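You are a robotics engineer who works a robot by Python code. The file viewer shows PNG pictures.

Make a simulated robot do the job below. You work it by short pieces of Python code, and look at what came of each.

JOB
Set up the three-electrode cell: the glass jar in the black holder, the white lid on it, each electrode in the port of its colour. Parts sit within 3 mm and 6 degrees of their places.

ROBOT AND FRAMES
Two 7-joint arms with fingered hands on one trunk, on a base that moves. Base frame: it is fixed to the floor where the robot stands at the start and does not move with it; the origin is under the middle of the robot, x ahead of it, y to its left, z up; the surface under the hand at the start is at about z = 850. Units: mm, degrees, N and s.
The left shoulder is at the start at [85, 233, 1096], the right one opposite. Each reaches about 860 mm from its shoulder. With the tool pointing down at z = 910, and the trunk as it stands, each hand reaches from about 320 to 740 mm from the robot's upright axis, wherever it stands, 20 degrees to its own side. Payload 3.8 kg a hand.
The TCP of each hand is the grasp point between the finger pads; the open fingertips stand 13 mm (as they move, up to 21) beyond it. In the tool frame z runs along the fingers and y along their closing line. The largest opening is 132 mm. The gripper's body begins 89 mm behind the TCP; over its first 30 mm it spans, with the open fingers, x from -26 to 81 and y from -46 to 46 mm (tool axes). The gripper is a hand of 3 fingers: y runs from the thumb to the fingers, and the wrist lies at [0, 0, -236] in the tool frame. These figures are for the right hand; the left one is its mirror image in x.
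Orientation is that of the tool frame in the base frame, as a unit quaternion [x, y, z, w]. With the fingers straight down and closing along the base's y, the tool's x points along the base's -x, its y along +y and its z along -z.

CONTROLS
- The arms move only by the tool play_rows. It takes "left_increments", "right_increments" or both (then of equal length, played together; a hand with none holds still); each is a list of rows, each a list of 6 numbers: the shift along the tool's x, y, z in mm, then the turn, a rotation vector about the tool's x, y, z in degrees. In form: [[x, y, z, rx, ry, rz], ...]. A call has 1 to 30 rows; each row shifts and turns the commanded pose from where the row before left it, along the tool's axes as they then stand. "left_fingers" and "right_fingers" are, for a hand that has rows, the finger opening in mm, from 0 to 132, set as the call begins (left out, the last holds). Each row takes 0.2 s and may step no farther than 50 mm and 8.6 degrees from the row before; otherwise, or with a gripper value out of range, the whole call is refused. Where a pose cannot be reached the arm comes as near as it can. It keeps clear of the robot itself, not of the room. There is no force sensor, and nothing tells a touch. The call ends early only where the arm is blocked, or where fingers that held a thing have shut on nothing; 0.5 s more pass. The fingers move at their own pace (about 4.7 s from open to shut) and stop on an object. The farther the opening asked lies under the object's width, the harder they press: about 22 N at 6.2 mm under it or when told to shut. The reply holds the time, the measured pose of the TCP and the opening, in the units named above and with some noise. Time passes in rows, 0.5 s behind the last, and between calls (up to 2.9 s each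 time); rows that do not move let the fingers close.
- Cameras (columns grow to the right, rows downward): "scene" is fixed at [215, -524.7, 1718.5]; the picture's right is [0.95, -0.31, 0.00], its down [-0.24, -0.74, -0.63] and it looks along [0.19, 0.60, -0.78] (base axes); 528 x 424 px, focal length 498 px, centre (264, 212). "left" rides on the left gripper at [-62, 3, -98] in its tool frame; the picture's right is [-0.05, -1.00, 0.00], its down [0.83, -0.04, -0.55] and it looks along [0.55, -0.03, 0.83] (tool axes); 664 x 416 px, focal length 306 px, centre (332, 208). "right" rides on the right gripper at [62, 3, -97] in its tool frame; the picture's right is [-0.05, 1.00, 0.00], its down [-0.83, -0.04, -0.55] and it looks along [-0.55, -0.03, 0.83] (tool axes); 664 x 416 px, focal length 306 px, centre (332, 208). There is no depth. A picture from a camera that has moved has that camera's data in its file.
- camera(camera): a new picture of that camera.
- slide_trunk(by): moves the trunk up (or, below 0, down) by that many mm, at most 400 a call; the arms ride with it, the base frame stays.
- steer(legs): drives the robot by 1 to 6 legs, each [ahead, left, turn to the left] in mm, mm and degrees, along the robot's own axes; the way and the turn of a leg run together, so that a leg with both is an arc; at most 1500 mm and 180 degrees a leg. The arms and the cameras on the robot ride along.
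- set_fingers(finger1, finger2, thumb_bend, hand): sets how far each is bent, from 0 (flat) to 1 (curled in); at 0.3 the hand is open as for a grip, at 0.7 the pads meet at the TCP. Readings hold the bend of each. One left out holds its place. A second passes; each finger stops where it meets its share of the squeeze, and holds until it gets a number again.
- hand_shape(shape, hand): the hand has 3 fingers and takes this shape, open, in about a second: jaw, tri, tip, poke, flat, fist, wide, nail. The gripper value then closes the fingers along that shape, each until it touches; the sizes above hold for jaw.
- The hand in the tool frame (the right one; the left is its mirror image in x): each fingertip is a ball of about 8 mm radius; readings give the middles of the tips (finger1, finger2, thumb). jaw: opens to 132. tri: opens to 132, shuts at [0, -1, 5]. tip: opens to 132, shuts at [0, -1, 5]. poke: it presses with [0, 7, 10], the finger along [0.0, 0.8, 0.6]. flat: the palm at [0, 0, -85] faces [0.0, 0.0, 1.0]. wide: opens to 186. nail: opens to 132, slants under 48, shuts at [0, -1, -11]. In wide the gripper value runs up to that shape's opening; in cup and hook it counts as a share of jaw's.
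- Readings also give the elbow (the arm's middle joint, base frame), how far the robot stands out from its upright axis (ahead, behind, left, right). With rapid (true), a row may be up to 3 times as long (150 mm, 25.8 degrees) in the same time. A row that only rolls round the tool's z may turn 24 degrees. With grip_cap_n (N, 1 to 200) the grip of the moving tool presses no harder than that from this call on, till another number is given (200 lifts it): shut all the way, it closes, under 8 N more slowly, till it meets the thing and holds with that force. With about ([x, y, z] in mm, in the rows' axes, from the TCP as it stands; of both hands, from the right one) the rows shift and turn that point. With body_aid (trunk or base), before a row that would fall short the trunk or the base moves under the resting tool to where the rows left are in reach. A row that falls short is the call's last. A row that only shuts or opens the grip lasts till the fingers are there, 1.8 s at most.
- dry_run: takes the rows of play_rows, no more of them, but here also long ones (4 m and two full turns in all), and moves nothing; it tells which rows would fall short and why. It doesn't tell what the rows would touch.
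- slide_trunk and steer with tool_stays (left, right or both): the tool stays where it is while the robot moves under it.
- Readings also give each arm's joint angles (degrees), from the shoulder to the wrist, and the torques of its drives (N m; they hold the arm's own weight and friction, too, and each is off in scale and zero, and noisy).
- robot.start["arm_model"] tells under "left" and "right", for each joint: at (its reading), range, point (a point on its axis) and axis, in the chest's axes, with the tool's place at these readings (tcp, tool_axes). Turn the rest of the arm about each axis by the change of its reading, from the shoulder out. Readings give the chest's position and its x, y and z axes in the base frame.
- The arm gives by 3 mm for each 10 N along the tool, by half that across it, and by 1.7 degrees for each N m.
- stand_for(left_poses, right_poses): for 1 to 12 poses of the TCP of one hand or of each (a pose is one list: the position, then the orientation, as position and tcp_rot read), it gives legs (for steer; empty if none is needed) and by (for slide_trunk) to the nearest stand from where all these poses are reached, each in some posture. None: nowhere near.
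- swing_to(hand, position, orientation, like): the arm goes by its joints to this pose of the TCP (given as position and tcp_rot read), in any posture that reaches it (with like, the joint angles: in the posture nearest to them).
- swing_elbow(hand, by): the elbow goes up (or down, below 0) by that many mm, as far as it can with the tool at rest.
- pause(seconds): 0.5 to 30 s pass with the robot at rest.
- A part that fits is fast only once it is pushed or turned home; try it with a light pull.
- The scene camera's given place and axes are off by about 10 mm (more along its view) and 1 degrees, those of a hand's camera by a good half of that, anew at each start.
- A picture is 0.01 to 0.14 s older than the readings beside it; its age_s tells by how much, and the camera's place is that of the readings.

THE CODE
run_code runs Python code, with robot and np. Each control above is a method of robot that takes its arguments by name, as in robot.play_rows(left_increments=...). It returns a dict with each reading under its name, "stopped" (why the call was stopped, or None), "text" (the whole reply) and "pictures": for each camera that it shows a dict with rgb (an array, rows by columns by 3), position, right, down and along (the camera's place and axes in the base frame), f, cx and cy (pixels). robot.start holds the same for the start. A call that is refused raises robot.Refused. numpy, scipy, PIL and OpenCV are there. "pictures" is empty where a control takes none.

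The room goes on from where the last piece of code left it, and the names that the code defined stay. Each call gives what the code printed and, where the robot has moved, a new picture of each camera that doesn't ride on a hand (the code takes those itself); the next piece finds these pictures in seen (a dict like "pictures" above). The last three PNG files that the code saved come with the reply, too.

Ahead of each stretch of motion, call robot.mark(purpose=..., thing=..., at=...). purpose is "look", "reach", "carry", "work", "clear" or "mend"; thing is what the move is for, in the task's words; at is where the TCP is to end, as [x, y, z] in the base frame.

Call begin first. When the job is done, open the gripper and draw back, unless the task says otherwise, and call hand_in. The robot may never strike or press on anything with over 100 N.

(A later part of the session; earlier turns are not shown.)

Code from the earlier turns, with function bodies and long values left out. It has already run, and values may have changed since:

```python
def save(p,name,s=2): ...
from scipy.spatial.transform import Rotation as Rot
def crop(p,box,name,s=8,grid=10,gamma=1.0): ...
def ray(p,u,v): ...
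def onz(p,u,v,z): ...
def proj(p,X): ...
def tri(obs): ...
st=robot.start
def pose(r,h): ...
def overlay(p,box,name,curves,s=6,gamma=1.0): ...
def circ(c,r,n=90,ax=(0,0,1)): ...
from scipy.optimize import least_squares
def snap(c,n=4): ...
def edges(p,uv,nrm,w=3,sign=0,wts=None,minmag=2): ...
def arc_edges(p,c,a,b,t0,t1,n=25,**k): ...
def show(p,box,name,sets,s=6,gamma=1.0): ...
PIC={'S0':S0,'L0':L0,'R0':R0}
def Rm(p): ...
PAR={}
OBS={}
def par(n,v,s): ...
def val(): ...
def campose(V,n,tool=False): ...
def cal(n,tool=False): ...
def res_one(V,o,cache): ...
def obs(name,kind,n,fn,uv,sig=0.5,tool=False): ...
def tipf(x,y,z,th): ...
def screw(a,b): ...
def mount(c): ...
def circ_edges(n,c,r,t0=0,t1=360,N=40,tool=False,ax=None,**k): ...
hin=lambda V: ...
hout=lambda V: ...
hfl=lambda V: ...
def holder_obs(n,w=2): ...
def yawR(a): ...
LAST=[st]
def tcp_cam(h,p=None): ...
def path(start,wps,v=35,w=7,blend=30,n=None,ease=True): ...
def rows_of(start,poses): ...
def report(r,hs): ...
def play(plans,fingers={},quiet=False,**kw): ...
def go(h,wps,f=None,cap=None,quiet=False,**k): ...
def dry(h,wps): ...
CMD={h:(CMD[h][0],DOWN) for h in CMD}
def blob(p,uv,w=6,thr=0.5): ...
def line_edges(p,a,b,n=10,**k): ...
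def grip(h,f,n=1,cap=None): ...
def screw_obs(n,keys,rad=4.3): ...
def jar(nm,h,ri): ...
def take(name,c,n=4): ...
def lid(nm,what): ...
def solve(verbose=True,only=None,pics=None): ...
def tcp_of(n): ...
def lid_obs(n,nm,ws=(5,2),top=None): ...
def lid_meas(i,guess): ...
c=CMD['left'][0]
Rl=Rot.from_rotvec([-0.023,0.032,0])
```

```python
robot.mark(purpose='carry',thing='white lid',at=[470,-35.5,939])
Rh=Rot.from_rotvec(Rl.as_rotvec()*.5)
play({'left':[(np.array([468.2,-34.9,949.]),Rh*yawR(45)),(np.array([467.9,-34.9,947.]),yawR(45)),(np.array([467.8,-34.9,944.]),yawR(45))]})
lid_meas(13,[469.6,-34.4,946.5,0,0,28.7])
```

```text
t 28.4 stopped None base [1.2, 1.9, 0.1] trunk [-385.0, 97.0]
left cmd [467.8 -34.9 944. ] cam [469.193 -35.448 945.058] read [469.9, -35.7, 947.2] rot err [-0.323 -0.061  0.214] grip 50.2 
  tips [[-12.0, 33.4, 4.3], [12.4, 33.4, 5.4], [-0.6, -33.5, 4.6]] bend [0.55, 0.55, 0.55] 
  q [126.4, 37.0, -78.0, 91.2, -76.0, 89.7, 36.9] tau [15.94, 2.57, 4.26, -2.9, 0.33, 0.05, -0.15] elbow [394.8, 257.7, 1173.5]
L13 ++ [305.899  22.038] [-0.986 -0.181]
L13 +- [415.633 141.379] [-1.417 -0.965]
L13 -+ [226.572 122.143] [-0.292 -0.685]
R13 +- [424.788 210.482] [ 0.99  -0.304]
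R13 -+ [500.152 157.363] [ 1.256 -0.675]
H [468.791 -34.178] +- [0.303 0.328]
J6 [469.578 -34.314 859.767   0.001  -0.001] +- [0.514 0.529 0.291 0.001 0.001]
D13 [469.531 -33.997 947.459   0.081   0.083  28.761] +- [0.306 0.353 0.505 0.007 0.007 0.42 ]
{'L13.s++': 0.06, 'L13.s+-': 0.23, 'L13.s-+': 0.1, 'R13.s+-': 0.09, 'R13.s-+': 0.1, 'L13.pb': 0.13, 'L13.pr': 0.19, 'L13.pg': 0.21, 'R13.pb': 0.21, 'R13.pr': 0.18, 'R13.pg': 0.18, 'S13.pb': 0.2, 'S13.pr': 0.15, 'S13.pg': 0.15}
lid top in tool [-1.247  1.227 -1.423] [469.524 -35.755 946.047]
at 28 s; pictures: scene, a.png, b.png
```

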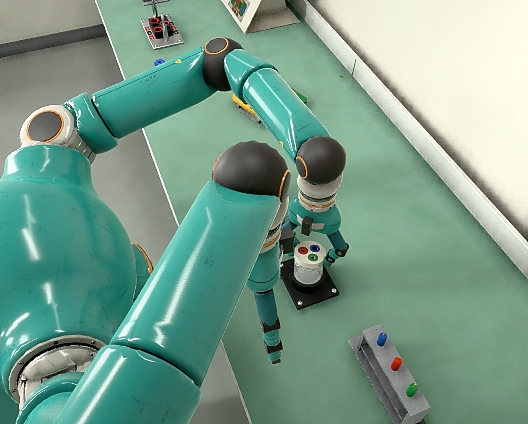

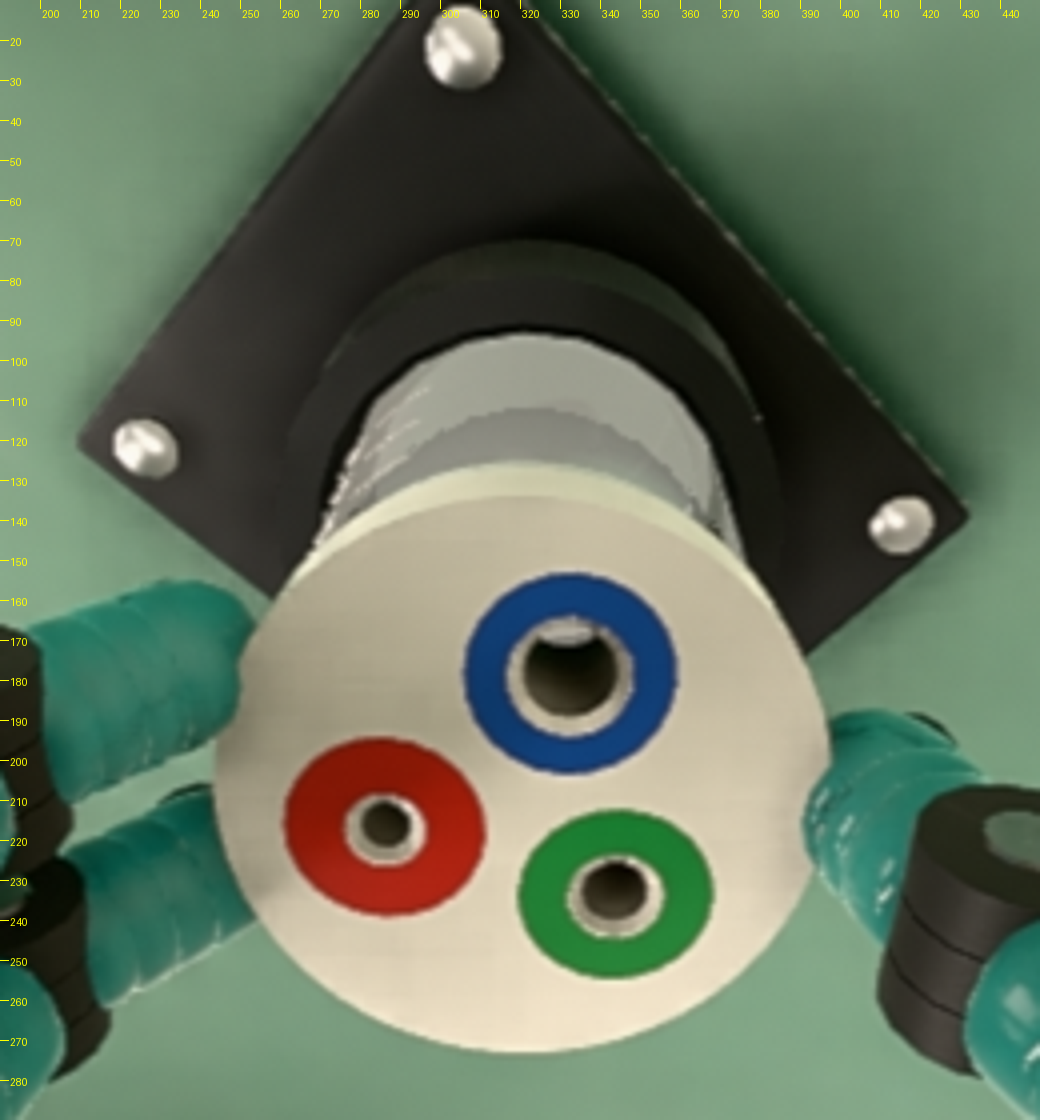

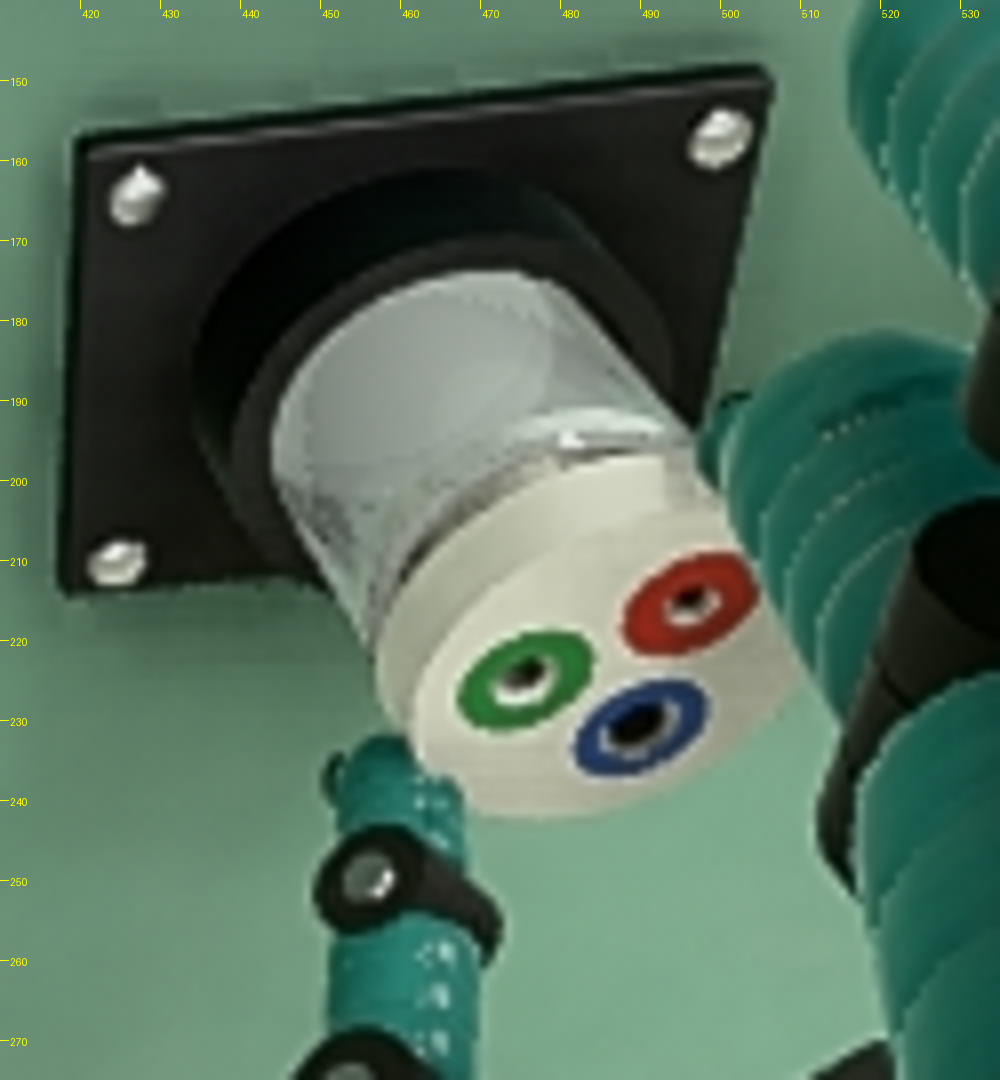

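```python
robot.mark(purpose='mend',thing='white lid',at=[470.5,-35,948.5])
Rt=Rot.from_rotvec([-0.038,0.038,0])
go('left',[(np.array([468.6,-34.2,949.3]),Rt*yawR(45))],n=3,ease=False)
lid_meas(14,[469.9,-33.7,949.2,.03,.03,28.7])
def jar_sides(n,c,z0,z1,r=27.1,w=2.5):
    p=cal(n);d=p['position'][:2]-c[:2];D=np.linalg.norm(d);a=np.arctan2(d[1],d[0]);b=np.arccos(r/D);out=[]
    for s in(1,-1):
        xy=c[:2]+r*np.array([np.cos(a+s*b),np.sin(a+s*b)])
        out.append(line_edges(p,proj(p,[*xy,z0]),proj(p,[*xy,z1]),12,w=w))
    return out
V=val()
for i in (9,10,12,13,14):
    o=[]
    for n in(f'L{i}',f'R{i}',f'S{i}'):
        es_=jar_sides(n,V['J6'],890,912)
        o.append([np.median(res_one(V,('cyl',n,lambda V:([469,-34.5,900],0),e,1,False),{}))*np.linalg.norm(cal(n)['position']-[469,-34.5,900])/PIC[n]['f'] for e in es_])
    print(i,np.array(o).mean(1),np.diff(o).ravel())
```

```text
t 29.3 stopped None base [1.2, 1.9, 0.1] trunk [-385.0, 97.0]
left cmd [468.6 -34.2 949.3] cam [468.568 -35.213 949.246] read [469.3, -35.2, 949.3] rot err [-0.006 -0.101  0.243] grip 50.1 
  tips [[-12.0, 33.4, 4.3], [12.4, 33.4, 5.4], [-0.6, -33.5, 4.6]] bend [0.55, 0.55, 0.55] 
  q [125.5, 37.9, -76.9, 90.3, -74.2, 89.5, 35.4] tau [17.68, 4.17, 6.42, -3.15, 0.32, 0.03, -0.08] elbow [401.1, 260.1, 1169.7]
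L14 ++ [307.615  14.21 ] [-1.208  2.77 ]
L14 +- [416.922 134.808] [-1.462  1.893]
L14 -+ [228.291 115.089] [-0.814  2.1  ]
R14 +- [424.822 210.458] [ 0.772 -0.18 ]
R14 -+ [500.34  157.282] [ 1.172 -0.566]
H [468.728 -34.261] +- [0.295 0.32 ]
J6 [469.56  -34.358 859.771   0.001  -0.001] +- [0.508 0.524 0.291 0.001 0.001]
D14 [469.314 -33.63  949.849   0.051   0.042  28.896] +- [0.3   0.346 0.497 0.007 0.006 0.422]
{'L14.s++': 0.01, 'L14.s+-': 0.13, 'L14.s-+': 0.05, 'R14.s+-': 0.15, 'R14.s-+': 0.08, 'L14.pb': 0.2, 'L14.pr': 0.19, 'L14.pg': 0.2, 'R14.pb': 0.12, 'R14.pr': 0.16, 'R14.pg': 0.12, 'S14.pb': 0.12, 'S14.pr': 0.09, 'S14.pg': 0.11}
lid top in tool [-0.562  1.101 -0.822] [469.672 -34.835 949.059]
9 [-0.027 -0.207 -0.307] [55.103 54.525 55.169]
10 [ 0.213 -0.518 -0.526] [55.144 54.663 54.768]
12 [ 0.004 -0.237 -0.294] [54.883 54.757 55.149]
13 [-0.055 -0.22  -0.024] [54.054 54.929 55.312]
14 [-0.204 -0.087 -0.145] [54.675 54.785 55.319]
at 29 s; pictures: scene, a.png, b.png
```

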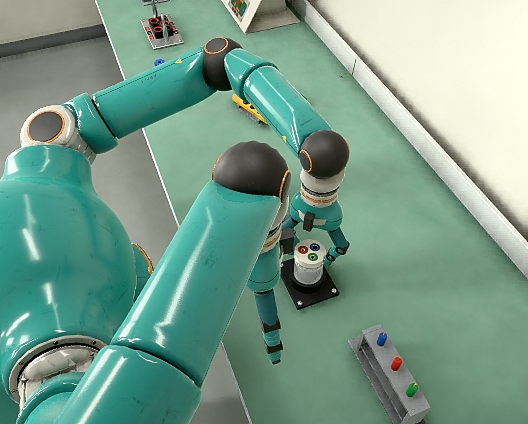

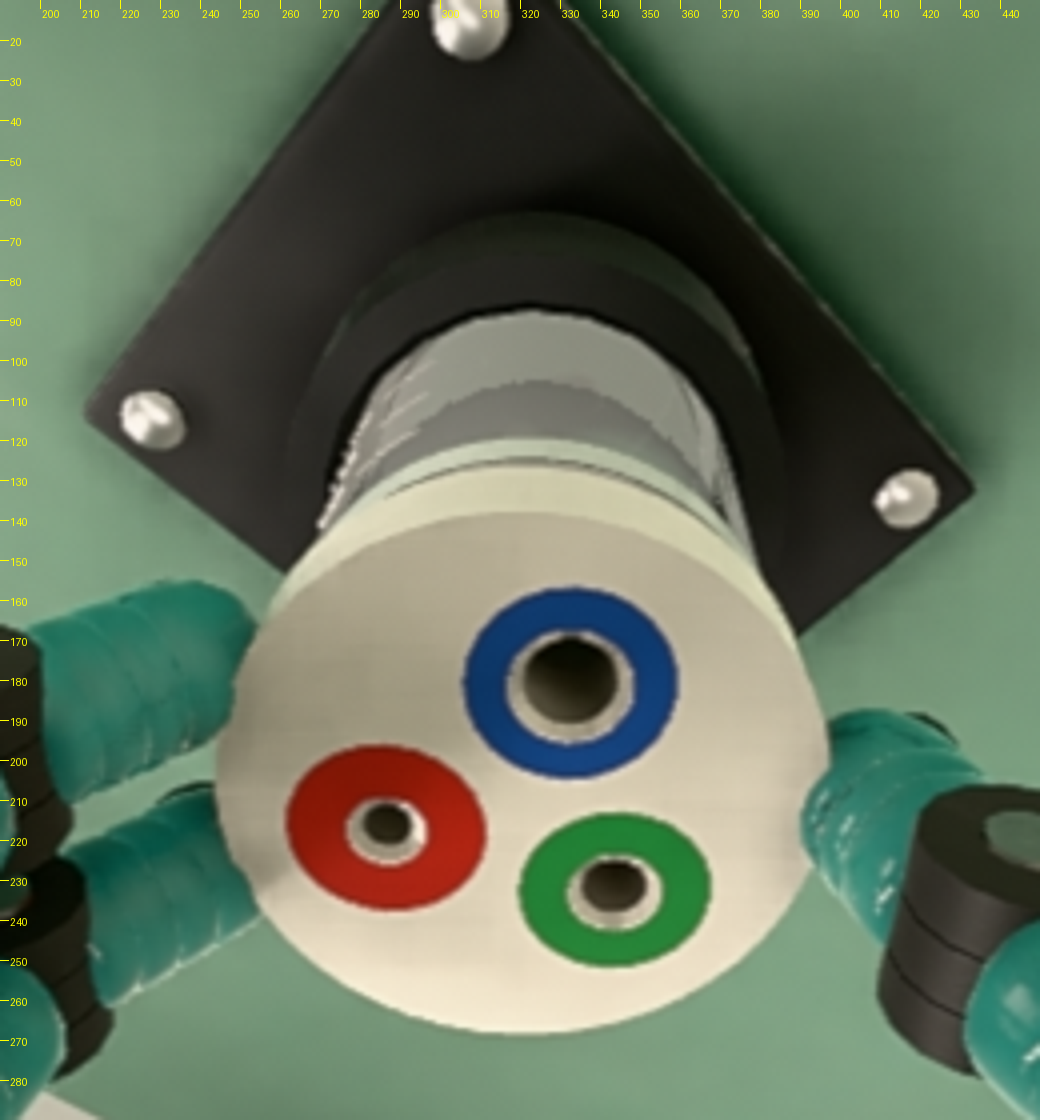

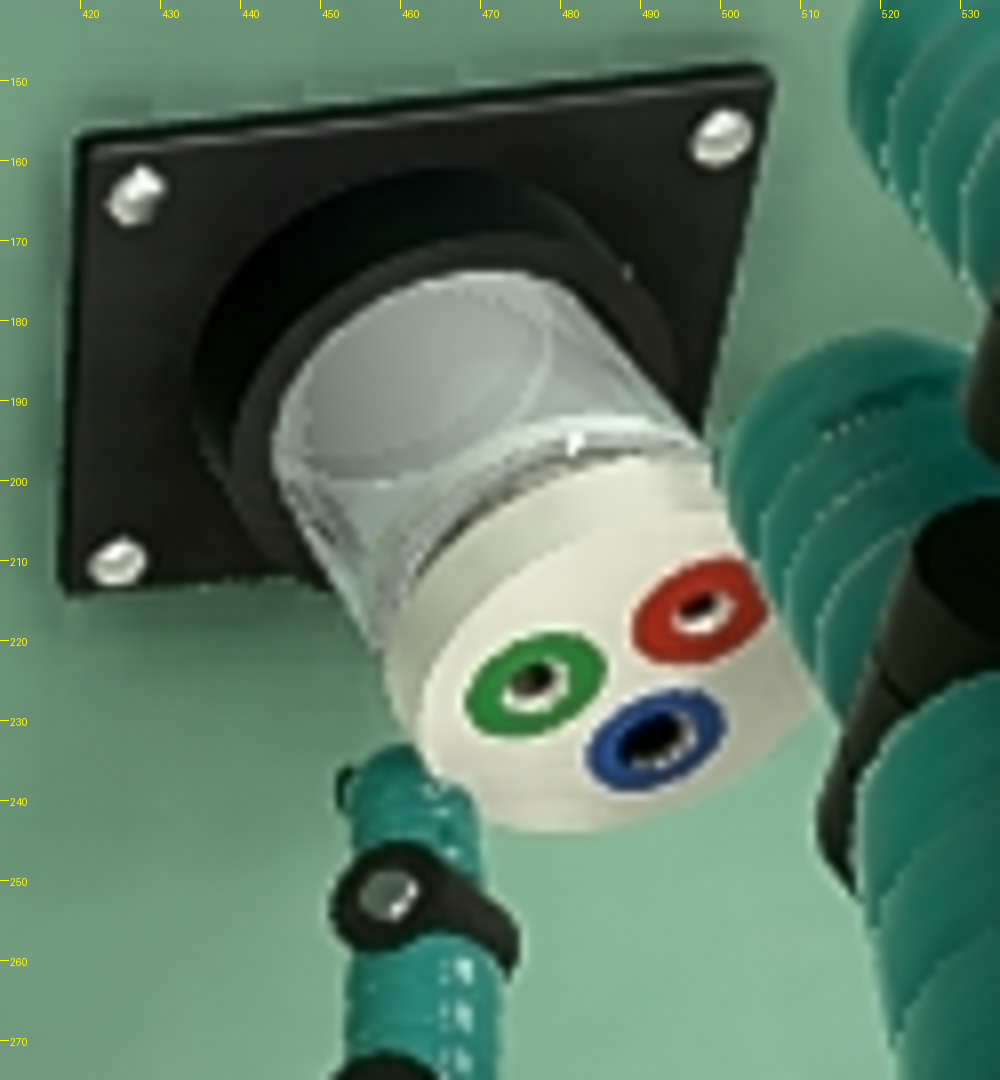

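```python
V=val()
for i in (9,10,11,12,13,14):
    ob=[];sets=[]
    for n,a0,a1,z in((f'L{i}',0,90,924.0),(f'R{i}',150,205,924.)):
        e=circ_edges(n,[469.3,-34.4,z],27.3,a0,a1,24,sign=-1,w=2.5);ob.append((n,e));
    def F(x): return np.concatenate([res_one(V,('circ',n,lambda V:([x[0],x[1],x[2]],27.3),e,1,False),{}) for n,e in ob])
    r=least_squares(F,[469.3,-34.4,924],loss='soft_l1',f_scale=.2);D=V[f'D{i}']
    print(i,r.x,np.round(np.median(np.abs(r.fun)),2),'plug axis at rim',D[:2]-D[3:5]*(D[2]-928))
show(PIC['L14'],(250,80,400,180),'a.png',[ob[0][1]],8)
```

```text
9 [469.076 -34.672 923.346] 0.1 plug axis at rim [469.466 -36.012]
10 [469.53  -34.601 923.999] 0.12 plug axis at rim [470.88  -33.652]
11 [469.303 -34.819 923.512] 0.1 plug axis at rim [471.013 -33.613]
12 [469.026 -34.74  923.492] 0.08 plug axis at rim [468.877 -34.763]
13 [468.141 -33.803 922.728] 0.23 plug axis at rim [467.909 -35.668]
14 [468.706 -34.688 923.571] 0.07 plug axis at rim [468.21  -34.556]
at 29 s; pictures: a.png
```

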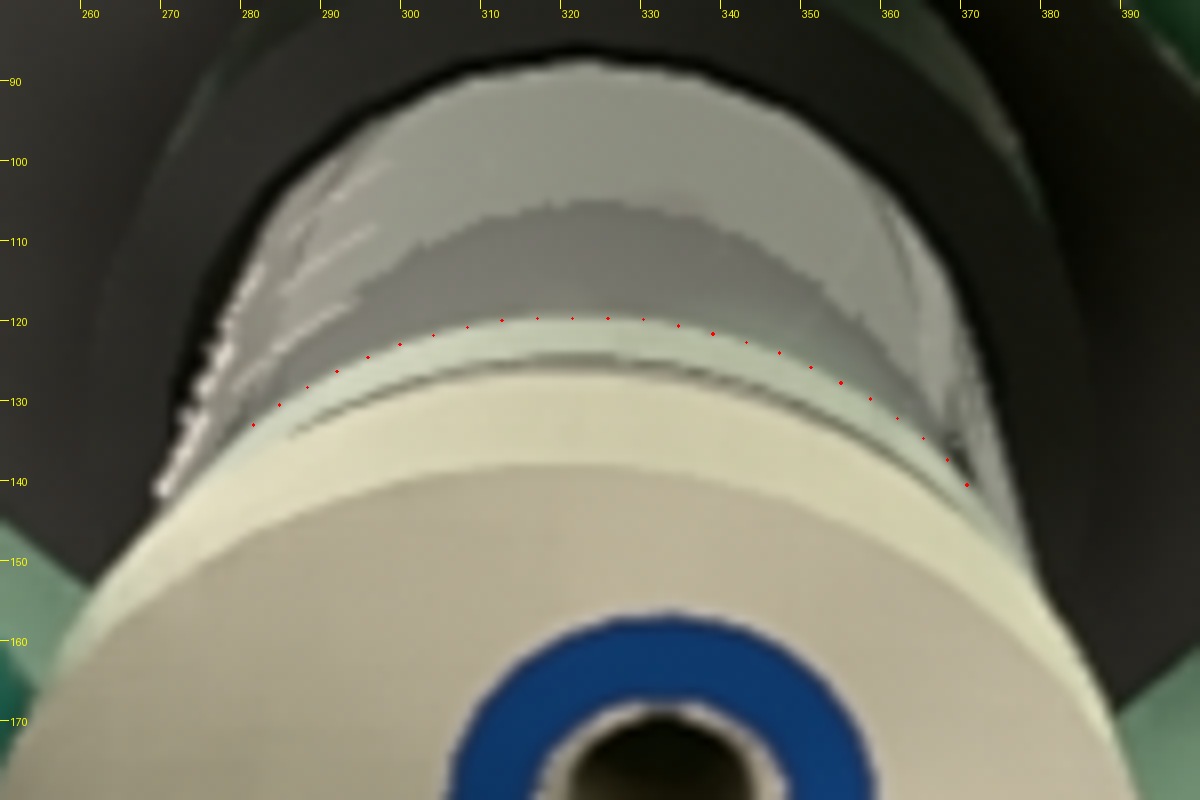

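```python
robot.mark(purpose='carry',thing='white lid',at=[470,-35.5,939])
play({'left':[(np.array([469.9,-33.6,949.]),Rt*yawR(45)),(np.array([469.9,-33.6,947.5]),Rt*yawR(45)),(np.array([469.6,-33.8,944.]),Rt*yawR(45))]})
lid_meas(15,[470.3,-33.3,945.5,.038,.038,28.7])
```

```text
t 30.1 stopped None base [1.2, 1.9, 0.1] trunk [-385.0, 97.0]
left cmd [469.6 -33.8 944. ] cam [471.829 -32.854 943.158] read [472.5, -33.7, 944.3] rot err [-0.019 -0.111  0.268] grip 50.1 
  tips [[-12.0, 33.4, 4.3], [12.4, 33.4, 5.4], [-0.6, -33.5, 4.6]] bend [0.55, 0.55, 0.55] 
  q [124.9, 38.0, -77.1, 90.4, -74.7, 89.1, 35.2] tau [18.1, 3.53, 6.3, -2.82, 0.06, 0.04, -0.08] elbow [397.7, 263.5, 1167.5]
L15 ++ [306.023  19.975] [-0.662 -2.044]
L15 +- [417.24  141.005] [-0.842 -1.99 ]
L15 -+ [225.876 121.392] [-0.283 -1.801]
R15 +- [424.811 210.47 ] [ 0.695 -0.133]
R15 -+ [500.268 157.259] [ 1.016 -0.543]
H [468.731 -34.214] +- [0.288 0.313]
J6 [469.552 -34.33  859.769   0.001  -0.001] +- [0.503 0.52  0.291 0.001 0.001]
D15 [471.033 -32.487 945.058   0.045   0.047  28.509] +- [0.295 0.34  0.492 0.007 0.007 0.423]
{'L15.s++': 0.04, 'L15.s+-': 0.21, 'L15.s-+': 0.08, 'R15.s+-': 0.14, 'R15.s-+': 0.1, 'L15.pb': 0.24, 'L15.pr': 0.19, 'L15.pg': 0.23, 'R15.pb': 0.16, 'R15.pr': 0.16, 'R15.pg': 0.13, 'S15.pb': 0.11, 'S15.pr': 0.15, 'S15.pg': 0.13}
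lid top in tool [-0.288  1.149 -1.07 ] [471.608 -33.542 944.008]
at 30 s; pictures: scene, a.png, b.png
```

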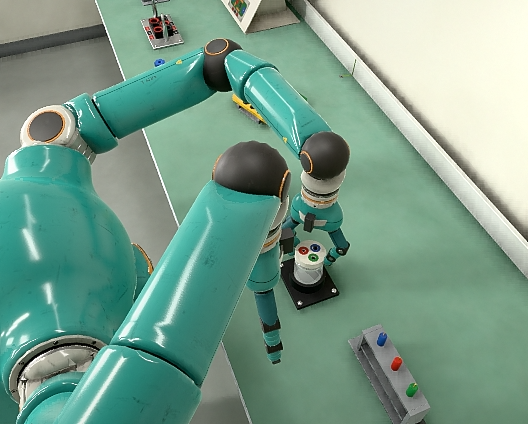

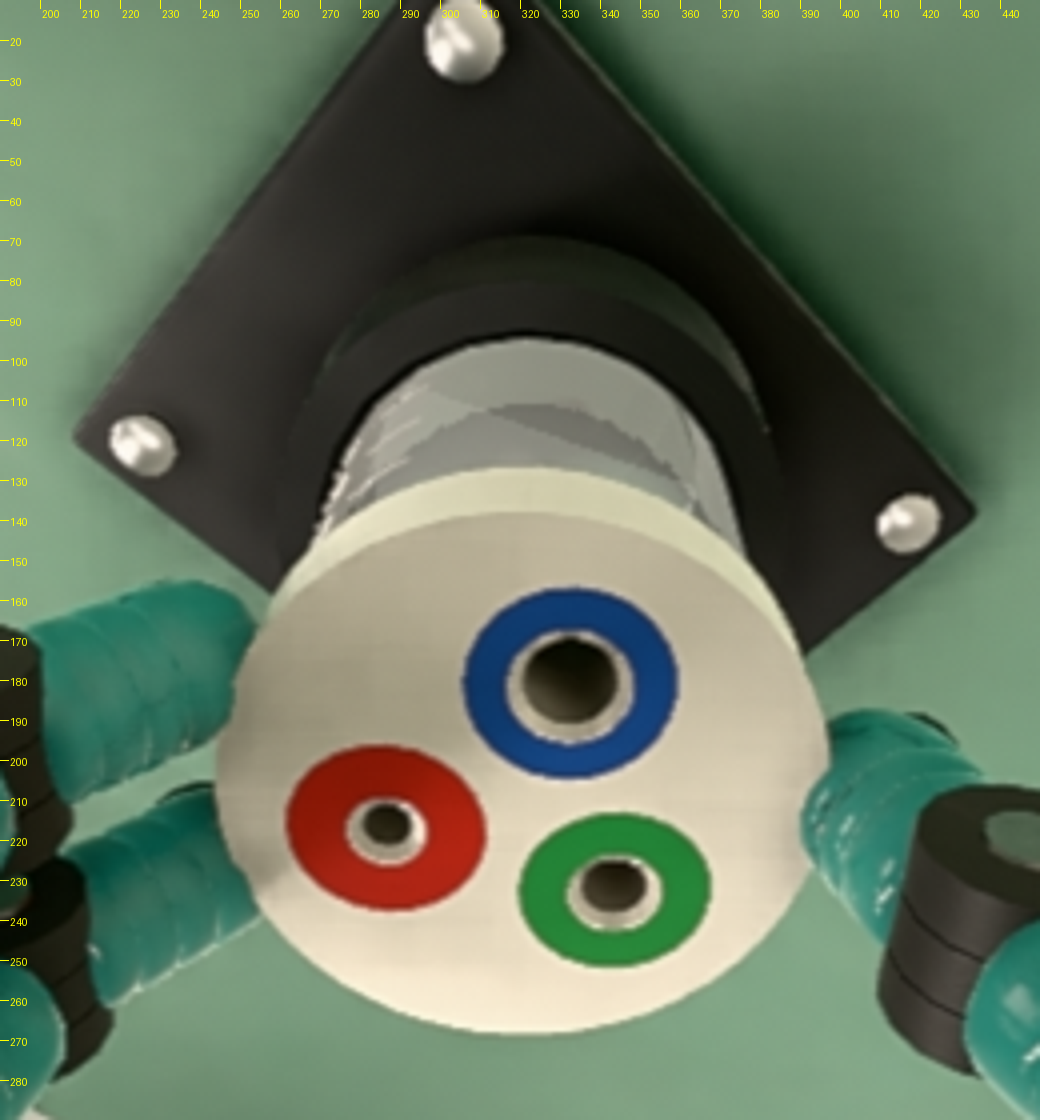

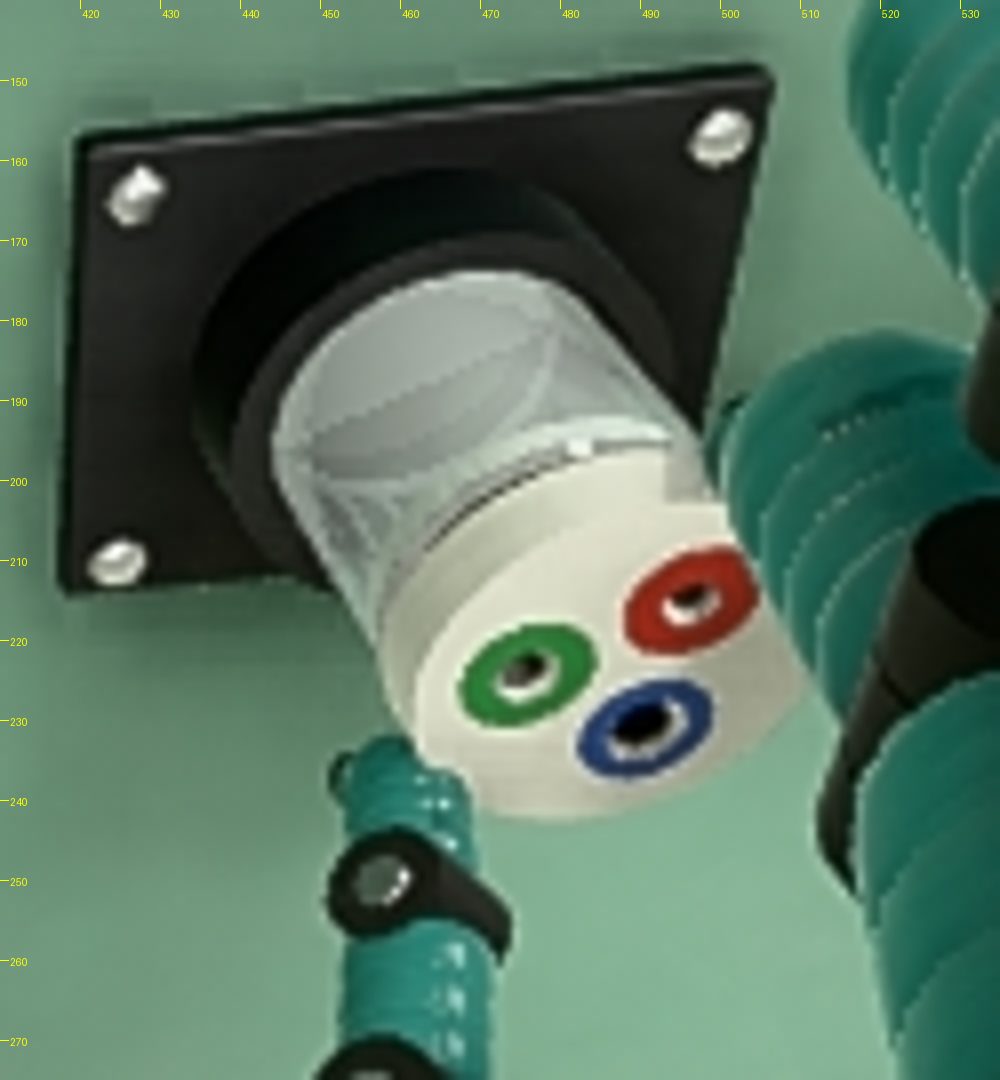

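```python
robot.mark(purpose='work',thing='white lid',at=[469.5,-35.5,939])
play({'left':[(np.array([468.5,-34.5,942.5]),Rot.from_rotvec(Rt.as_rotvec()*.45)*yawR(45)),(np.array([467.7,-35.0,940.]),yawR(45)),(np.array([467.5,-35.1,937.]),yawR(45)),(np.array([467.5,-35.1,935.]),yawR(45))]})
lid_meas(16,[469,-34.3,940,0,0,28.7])
```

```text
t 31.2 stopped None base [1.2, 1.9, 0.1] trunk [-385.0, 97.0]
left cmd [467.5 -35.1 935. ] cam [469.395 -35.336 939.394] read [469.0, -35.4, 938.8] rot err [-0.18  -0.092  0.183] grip 50.1 
  tips [[-12.0, 33.4, 4.3], [12.4, 33.4, 5.4], [-0.6, -32.9, 4.5]] bend [0.55, 0.55, 0.55] 
  q [125.7, 36.8, -78.4, 91.4, -76.7, 89.3, 37.2] tau [14.67, 1.48, 3.77, -2.56, 0.29, -0.27, -0.07] elbow [395.8, 254.4, 1170.7]
L16 ++ [305.845  24.004] [-0.264  0.324]
L16 +- [418.937 146.885] [-0.228  0.498]
L16 -+ [223.851 127.215] [-0.469  0.632]
R16 +- [424.582 210.529] [ 0.645 -0.178]
R16 -+ [500.038 157.396] [ 1.039 -0.582]
H [468.704 -34.231] +- [0.282 0.307]
J6 [469.523 -34.341 859.771   0.001  -0.001] +- [0.499 0.517 0.291 0.001 0.001]
D16 [468.959 -34.141 940.62    0.002   0.002  28.856] +- [0.288 0.332 0.491 0.007 0.006 0.419]
{'L16.s++': 0.08, 'L16.s+-': 0.09, 'L16.s-+': 0.09, 'R16.s+-': 0.13, 'R16.s-+': 0.16, 'L16.pb': 0.14, 'L16.pr': 0.1, 'L16.pg': 0.1, 'R16.pb': 0.14, 'R16.pr': 0.14, 'R16.pg': 0.1, 'S16.pb': 0.13, 'S16.pr': 0.12, 'S16.pg': 0.12}
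lid top in tool [-0.462  1.291 -1.748] [469.553 -35.383 938.877]
at 31 s; pictures: scene, a.png, b.png
```

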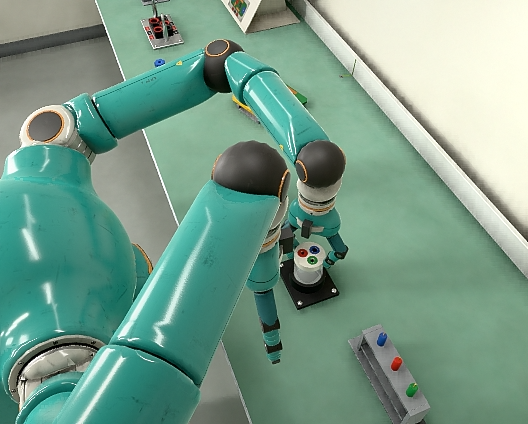

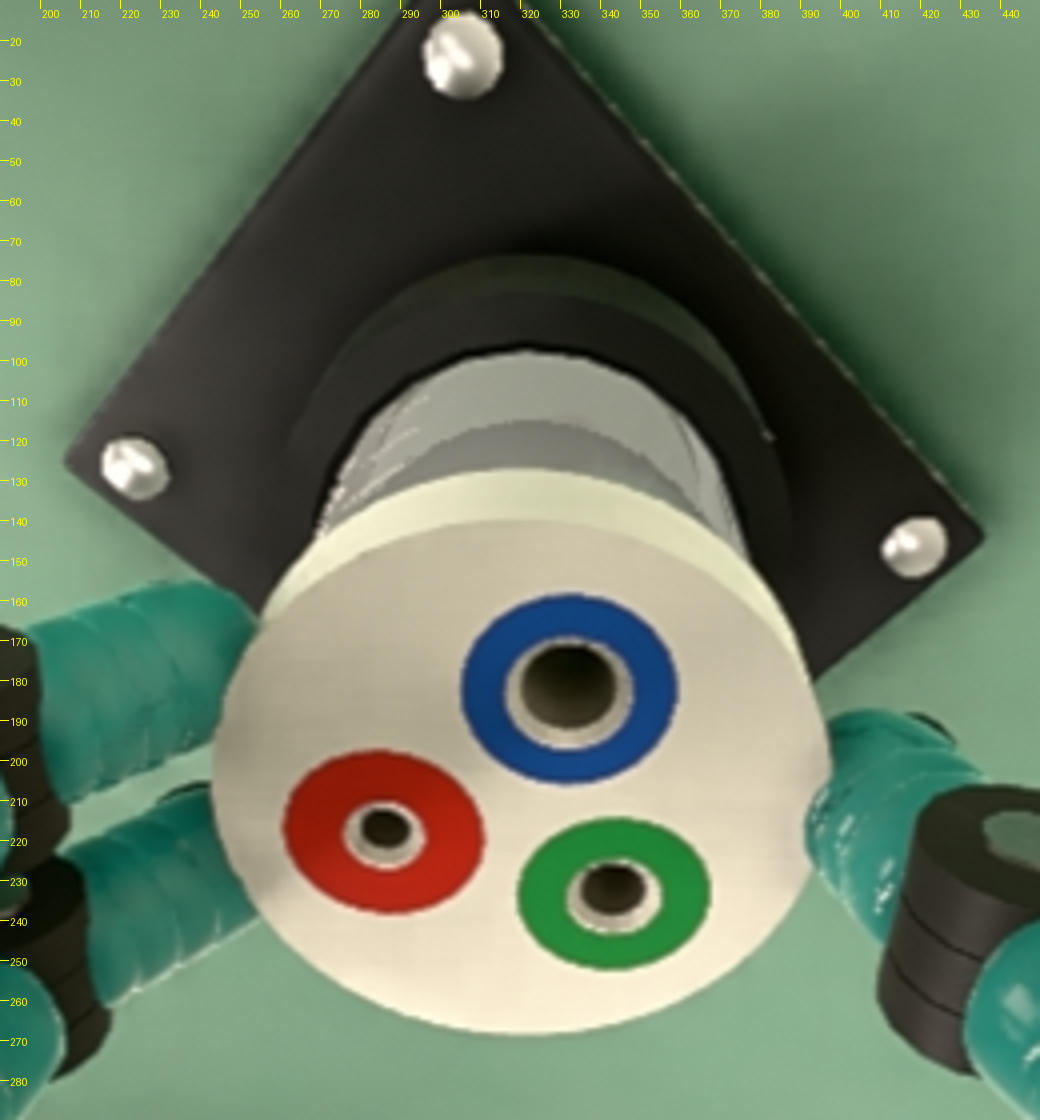

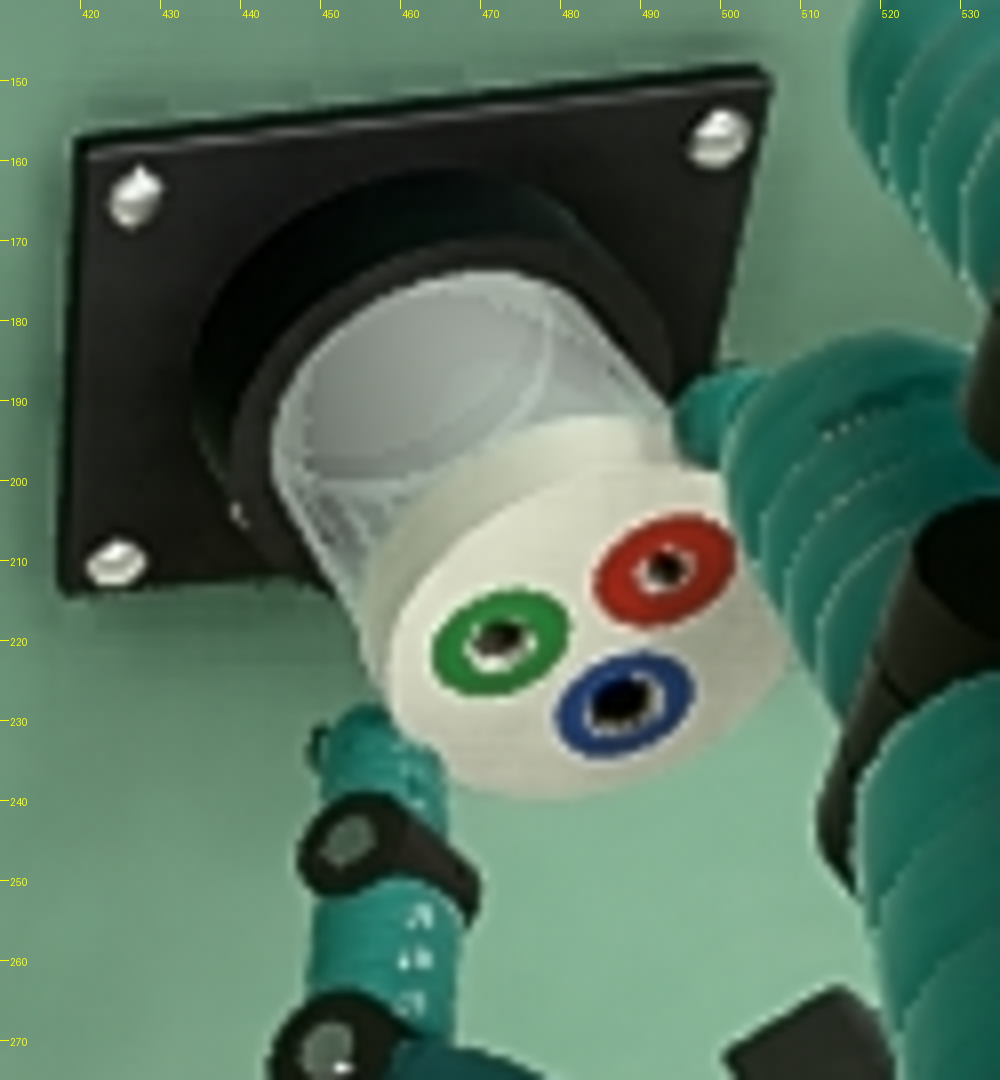

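```python
dry('left',[((468,-35,985),yawR(45)),((469,160,1025),yawR(90))])
robot.mark(purpose='clear',thing='white lid',at=[469,160,1025])
c=CMD['left'][0]
pre=[(c+[0,0,z],yawR(45)) for z in(1.5,3,4,6)]
play({'left':pre+path(pre[-1],[(c+[0,0,62],yawR(45)),((469,160,1025),yawR(90))],v=36,blend=25)},{'left':85})
take('L17','left');take('R17','right');take('S17','scene');save(PIC['L17'],'left.png')
```

```text
every row is in reach
left fingertips at the last pose, as now bent (base frame): [[437.0, 171.0, 1020.0], [437.0, 147.0, 1020.0], [503.0, 160.0, 1021.0]]
t 34.3 stopped None base [1.2, 1.9, 0.1] trunk [-385.0, 97.0]
left cmd [ 469.  160. 1025.] cam [ 469.094  158.977 1024.827] read [469.2, 160.2, 1024.1] rot err [-0.207 -0.148 -0.058] grip 83.2 
  tips [[-11.7, 49.3, 5.4], [12.1, 49.7, 5.4], [0.3, -52.2, 3.8]] bend [0.44, 0.44, 0.45] 
  q [130.3, 69.8, -78.1, 105.5, -66.8, 96.0, 65.7] tau [15.02, 1.61, 5.74, -3.77, 0.26, 0.27, -0.09] elbow [319.4, 418.1, 1217.7]
at 34 s; pictures: scene, left.png
```

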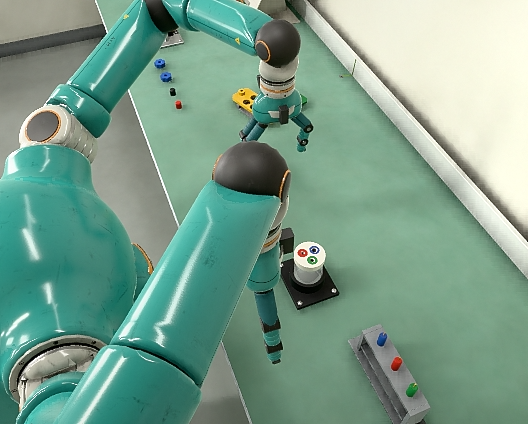

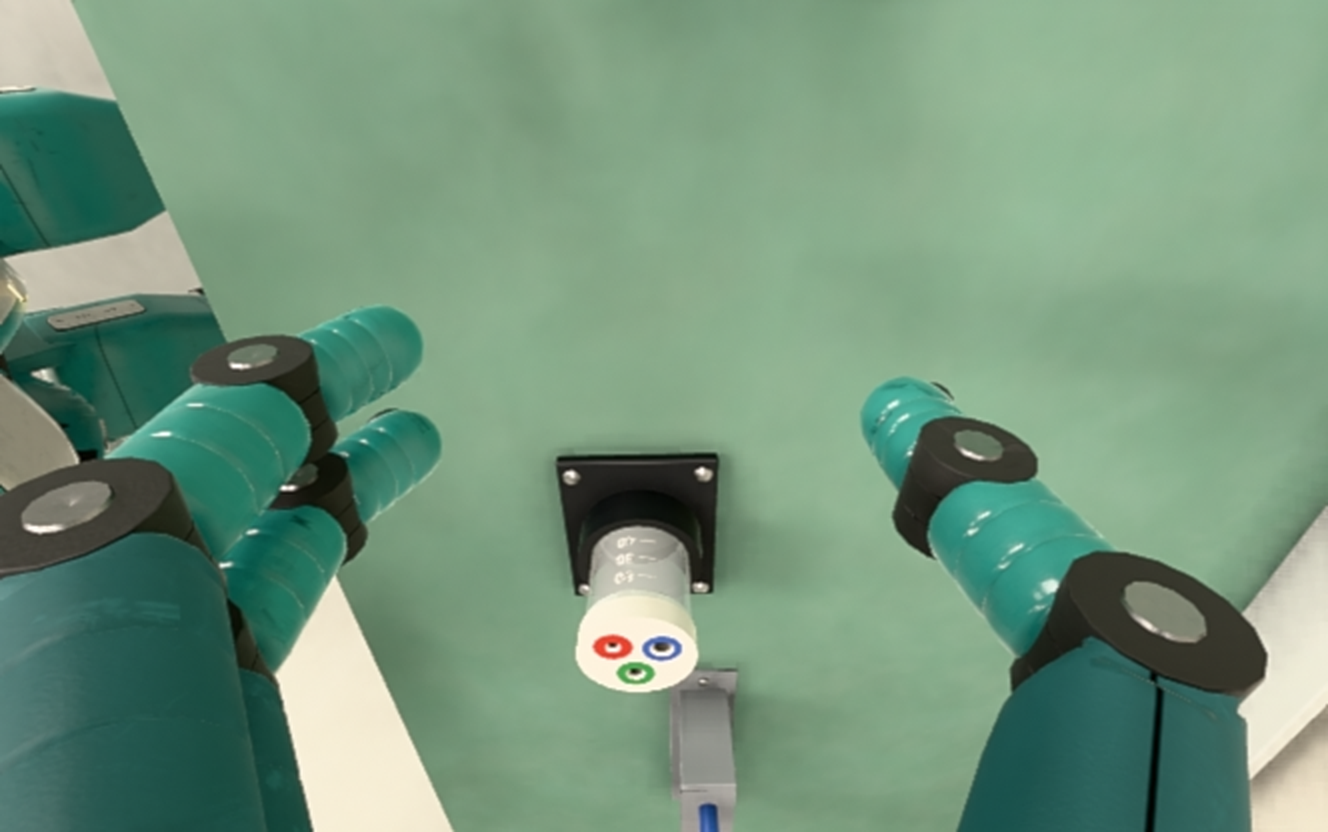

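```python
# drop lid-mending views to keep the solver quick
for k in list(OBS):
    if k[0][1:] in('10','11','12','13','14','15'): del OBS[k]
for k in list(PAR):
    if k[-2:] in('10','11','12','13','14','15'): del PAR[k]
screw_obs('L17',['++','-+'],4.2);screw_obs('R17',['+-','-+'],4.2)
par('D17',val()['D16']*[1,1,1,0,0,1],np.array([2,2,2,.002,.002,3]))
lid_obs('L17','D17',(2.5,1.5));lid_obs('R17','D17',(2.5,1.5));lid_obs('S17','D17',(1.5,1.2))
o=OBS[('R17','pr')];obs('pr','circ','R17',o[2],o[3][o[3][:,0]<500],.4)
solve(only=['D17','D16','H','pinb','pinr','ping','left','right','scene'],pics=['L17','R17','S17'])
V=val()
overlay(cal('L9'),(580,315,664,416),'a.png',[V['pinb'],V['pinr'],V['ping']],11)
crop(PIC['L17'],(270,215,390,416),'b.png',6)
AM=st['arm_model']['right']
def fk(q,r=None):
    r=r or LAST[0];R_=np.eye(3);t=np.zeros(3);pts=[]
    for i in range(7):
        p=R_@np.array(AM['point'][i])+t;a=R_@np.array(AM['axis'][i]);pts.append(p)
        Q=Rot.from_rotvec(a/np.linalg.norm(a)*np.radians(q[i]-AM['at'][i])).as_matrix();R_=Q@R_;t=Q@(t-p)+p
    C=np.array(r['chest axes']).T;c=np.array(r['chest position'])
    return C@(R_@np.array(AM['tcp'])+t)+c,Rot.from_matrix(C@R_@np.array(AM['tool_axes']).T),np.array(pts)@C.T+c
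lo,hi=np.array(AM['range']).T
def ik(t,Q,q0,w=.02):
    def F(q):
        a,b,_=fk(q);return np.r_[a-t,np.degrees((b*Q.inv()).as_rotvec())*4,w*(q-q0)]
    r=least_squares(F,np.clip(q0,lo+1,hi-1),bounds=(lo,hi));return r.x,np.linalg.norm(r.fun[:6]),fk(r.x)[2][3]
print(fk(LAST[0]['right_joint angles'])[0],LAST[0]['right_joint angles'])
for q0 in(np.array(AM['at']),np.array([125,65,-75,95,-70,98,0.]),np.array([125,65,75,95,70,98,0.])):
    for t in((316,-195,1119),(521,-228,1030),(521,-228,950),(469,-34,1040),(469,-34,970)):
        print(t,*ik(np.array(t),yawR(90),q0))
```

```text
L17 ++ [352.231 237.016] [0.258 0.018]
L17 -+ [285.137 238.663] [-1.108  0.467]
R17 +- [424.775 210.474] [ 0.61  -0.126]
R17 -+ [500.107 157.356] [ 0.787 -0.381]
scene [ 5.135 -5.366 21.5    0.667  0.149  0.407] +- [2.455 2.251 2.161 0.121 0.135 0.121]
left [ 2.621 -3.502 -1.363  0.314  0.018  0.411] +- [0.375 0.32  0.473 0.105 0.081 0.062]
right [-3.877  6.047 -6.637  0.205 -0.281  0.07 ] +- [0.39  0.327 0.51  0.092 0.082 0.07 ]
H [468.771 -34.369] +- [0.322 0.342]
pinb [ 520.821 -227.424  960.52 ] +- [1.472 0.774 1.908]
pinr [ 524.288 -272.461  960.749] +- [1.369 0.772 1.776]
ping [ 526.203 -317.503  961.489] +- [1.296 0.821 1.696]
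D16 [469.043 -34.285 940.609   0.001   0.002  28.877] +- [0.322 0.366 0.508 0.007 0.007 0.423]
D17 [468.914 -34.179 940.612   0.     -0.001  29.   ] +- [0.358 0.41  0.553 0.002 0.002 0.548]
{'L17.s++': 0.45, 'L17.s-+': 0.6, 'R17.s+-': 0.07, 'R17.s-+': 0.05, 'L17.pb': 0.26, 'L17.pr': 0.36, 'L17.pg': 0.3, 'R17.pb': 0.15, 'R17.pr': 0.19, 'R17.pg': 0.15, 'S17.pb': 0.18, 'S17.pr': 0.19, 'S17.pg': 0.11}
[ 316.087 -195.702 1118.471] [23.6, 143.1, 39.3, 115.8, -31.0, 88.7, 142.7]
(316, -195, 1119) [ 10.751 137.641  55.916 115.083 -36.37   93.836  60.186] 0.010737190453010624 [ 153.946 -442.472 1311.599]
(521, -228, 1030) [-43.819 147.     88.847  82.134 -66.382  96.277  43.366] 1.325617808831511 [ 286.929 -411.484 1220.572]
(521, -228, 950) [-43.133 147.     74.957  88.579 -64.84   81.771  43.661] 0.08260568052960107 [ 288.021 -413.208 1216.35 ]
(469, -34, 1040) [-36.898 147.     90.003 106.169 -61.052  76.036  67.707] 84.94803078484132 [ 276.174 -406.527 1243.493]
(469, -34, 970) [-45.387 147.     89.999 110.899 -68.467  70.239  70.086] 84.50513868195291 [ 288.721 -412.543 1215.896]
(316, -195, 1119) [149.507  84.94  -74.909 123.585 -44.67  103.743  77.626] 0.012267914702167676 [ 234.845 -467.982 1264.129]
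(521, -228, 1030) [128.716  73.169 -80.236  93.525 -69.68   98.968  50.096] 0.006905029196117691 [ 312.184 -434.409 1209.72 ]
(521, -228, 950) [120.482  73.906 -81.888  99.628 -74.873  89.982  52.111] 0.00855118463572868 [ 315.701 -445.265 1178.637]
(469, -34, 1040) [138.528  49.892 -82.71   93.517 -63.25   93.191  73.908] 0.010134614903262437 [ 361.476 -311.419 1246.404]
(469, -34, 970) [131.073  49.608 -83.368  99.355 -69.996  87.454  77.251] 0.011832780825884459 [ 376.19  -318.245 1209.376]
(316, -195, 1119) [170.    -23.    102.255 120.458  47.39  110.553 -68.021] 27.264938952235468 [ 207.098   23.022 1260.613]
(521, -228, 1030) [134.474 -15.59   88.675  93.551  82.002 113.402 -52.434] 0.010246233692296438 [ 332.345  -30.57  1144.4  ]
(521, -228, 950) [126.208 -20.61   89.951  99.643  89.126 108.105 -53.053] 0.011690814609299187 [ 327.515  -19.729 1093.476]
(469, -34, 1040) [170.    -23.    138.611  84.924  65.073  98.493 -18.818] 25.685344065706627 [ 215.813   27.236 1244.899]
(469, -34, 970) [169.278 -23.    147.     91.475  66.38   88.031 -21.513] 30.441137569940604 [ 219.029   28.687 1238.699]
at 34 s; pictures: a.png, b.png
```

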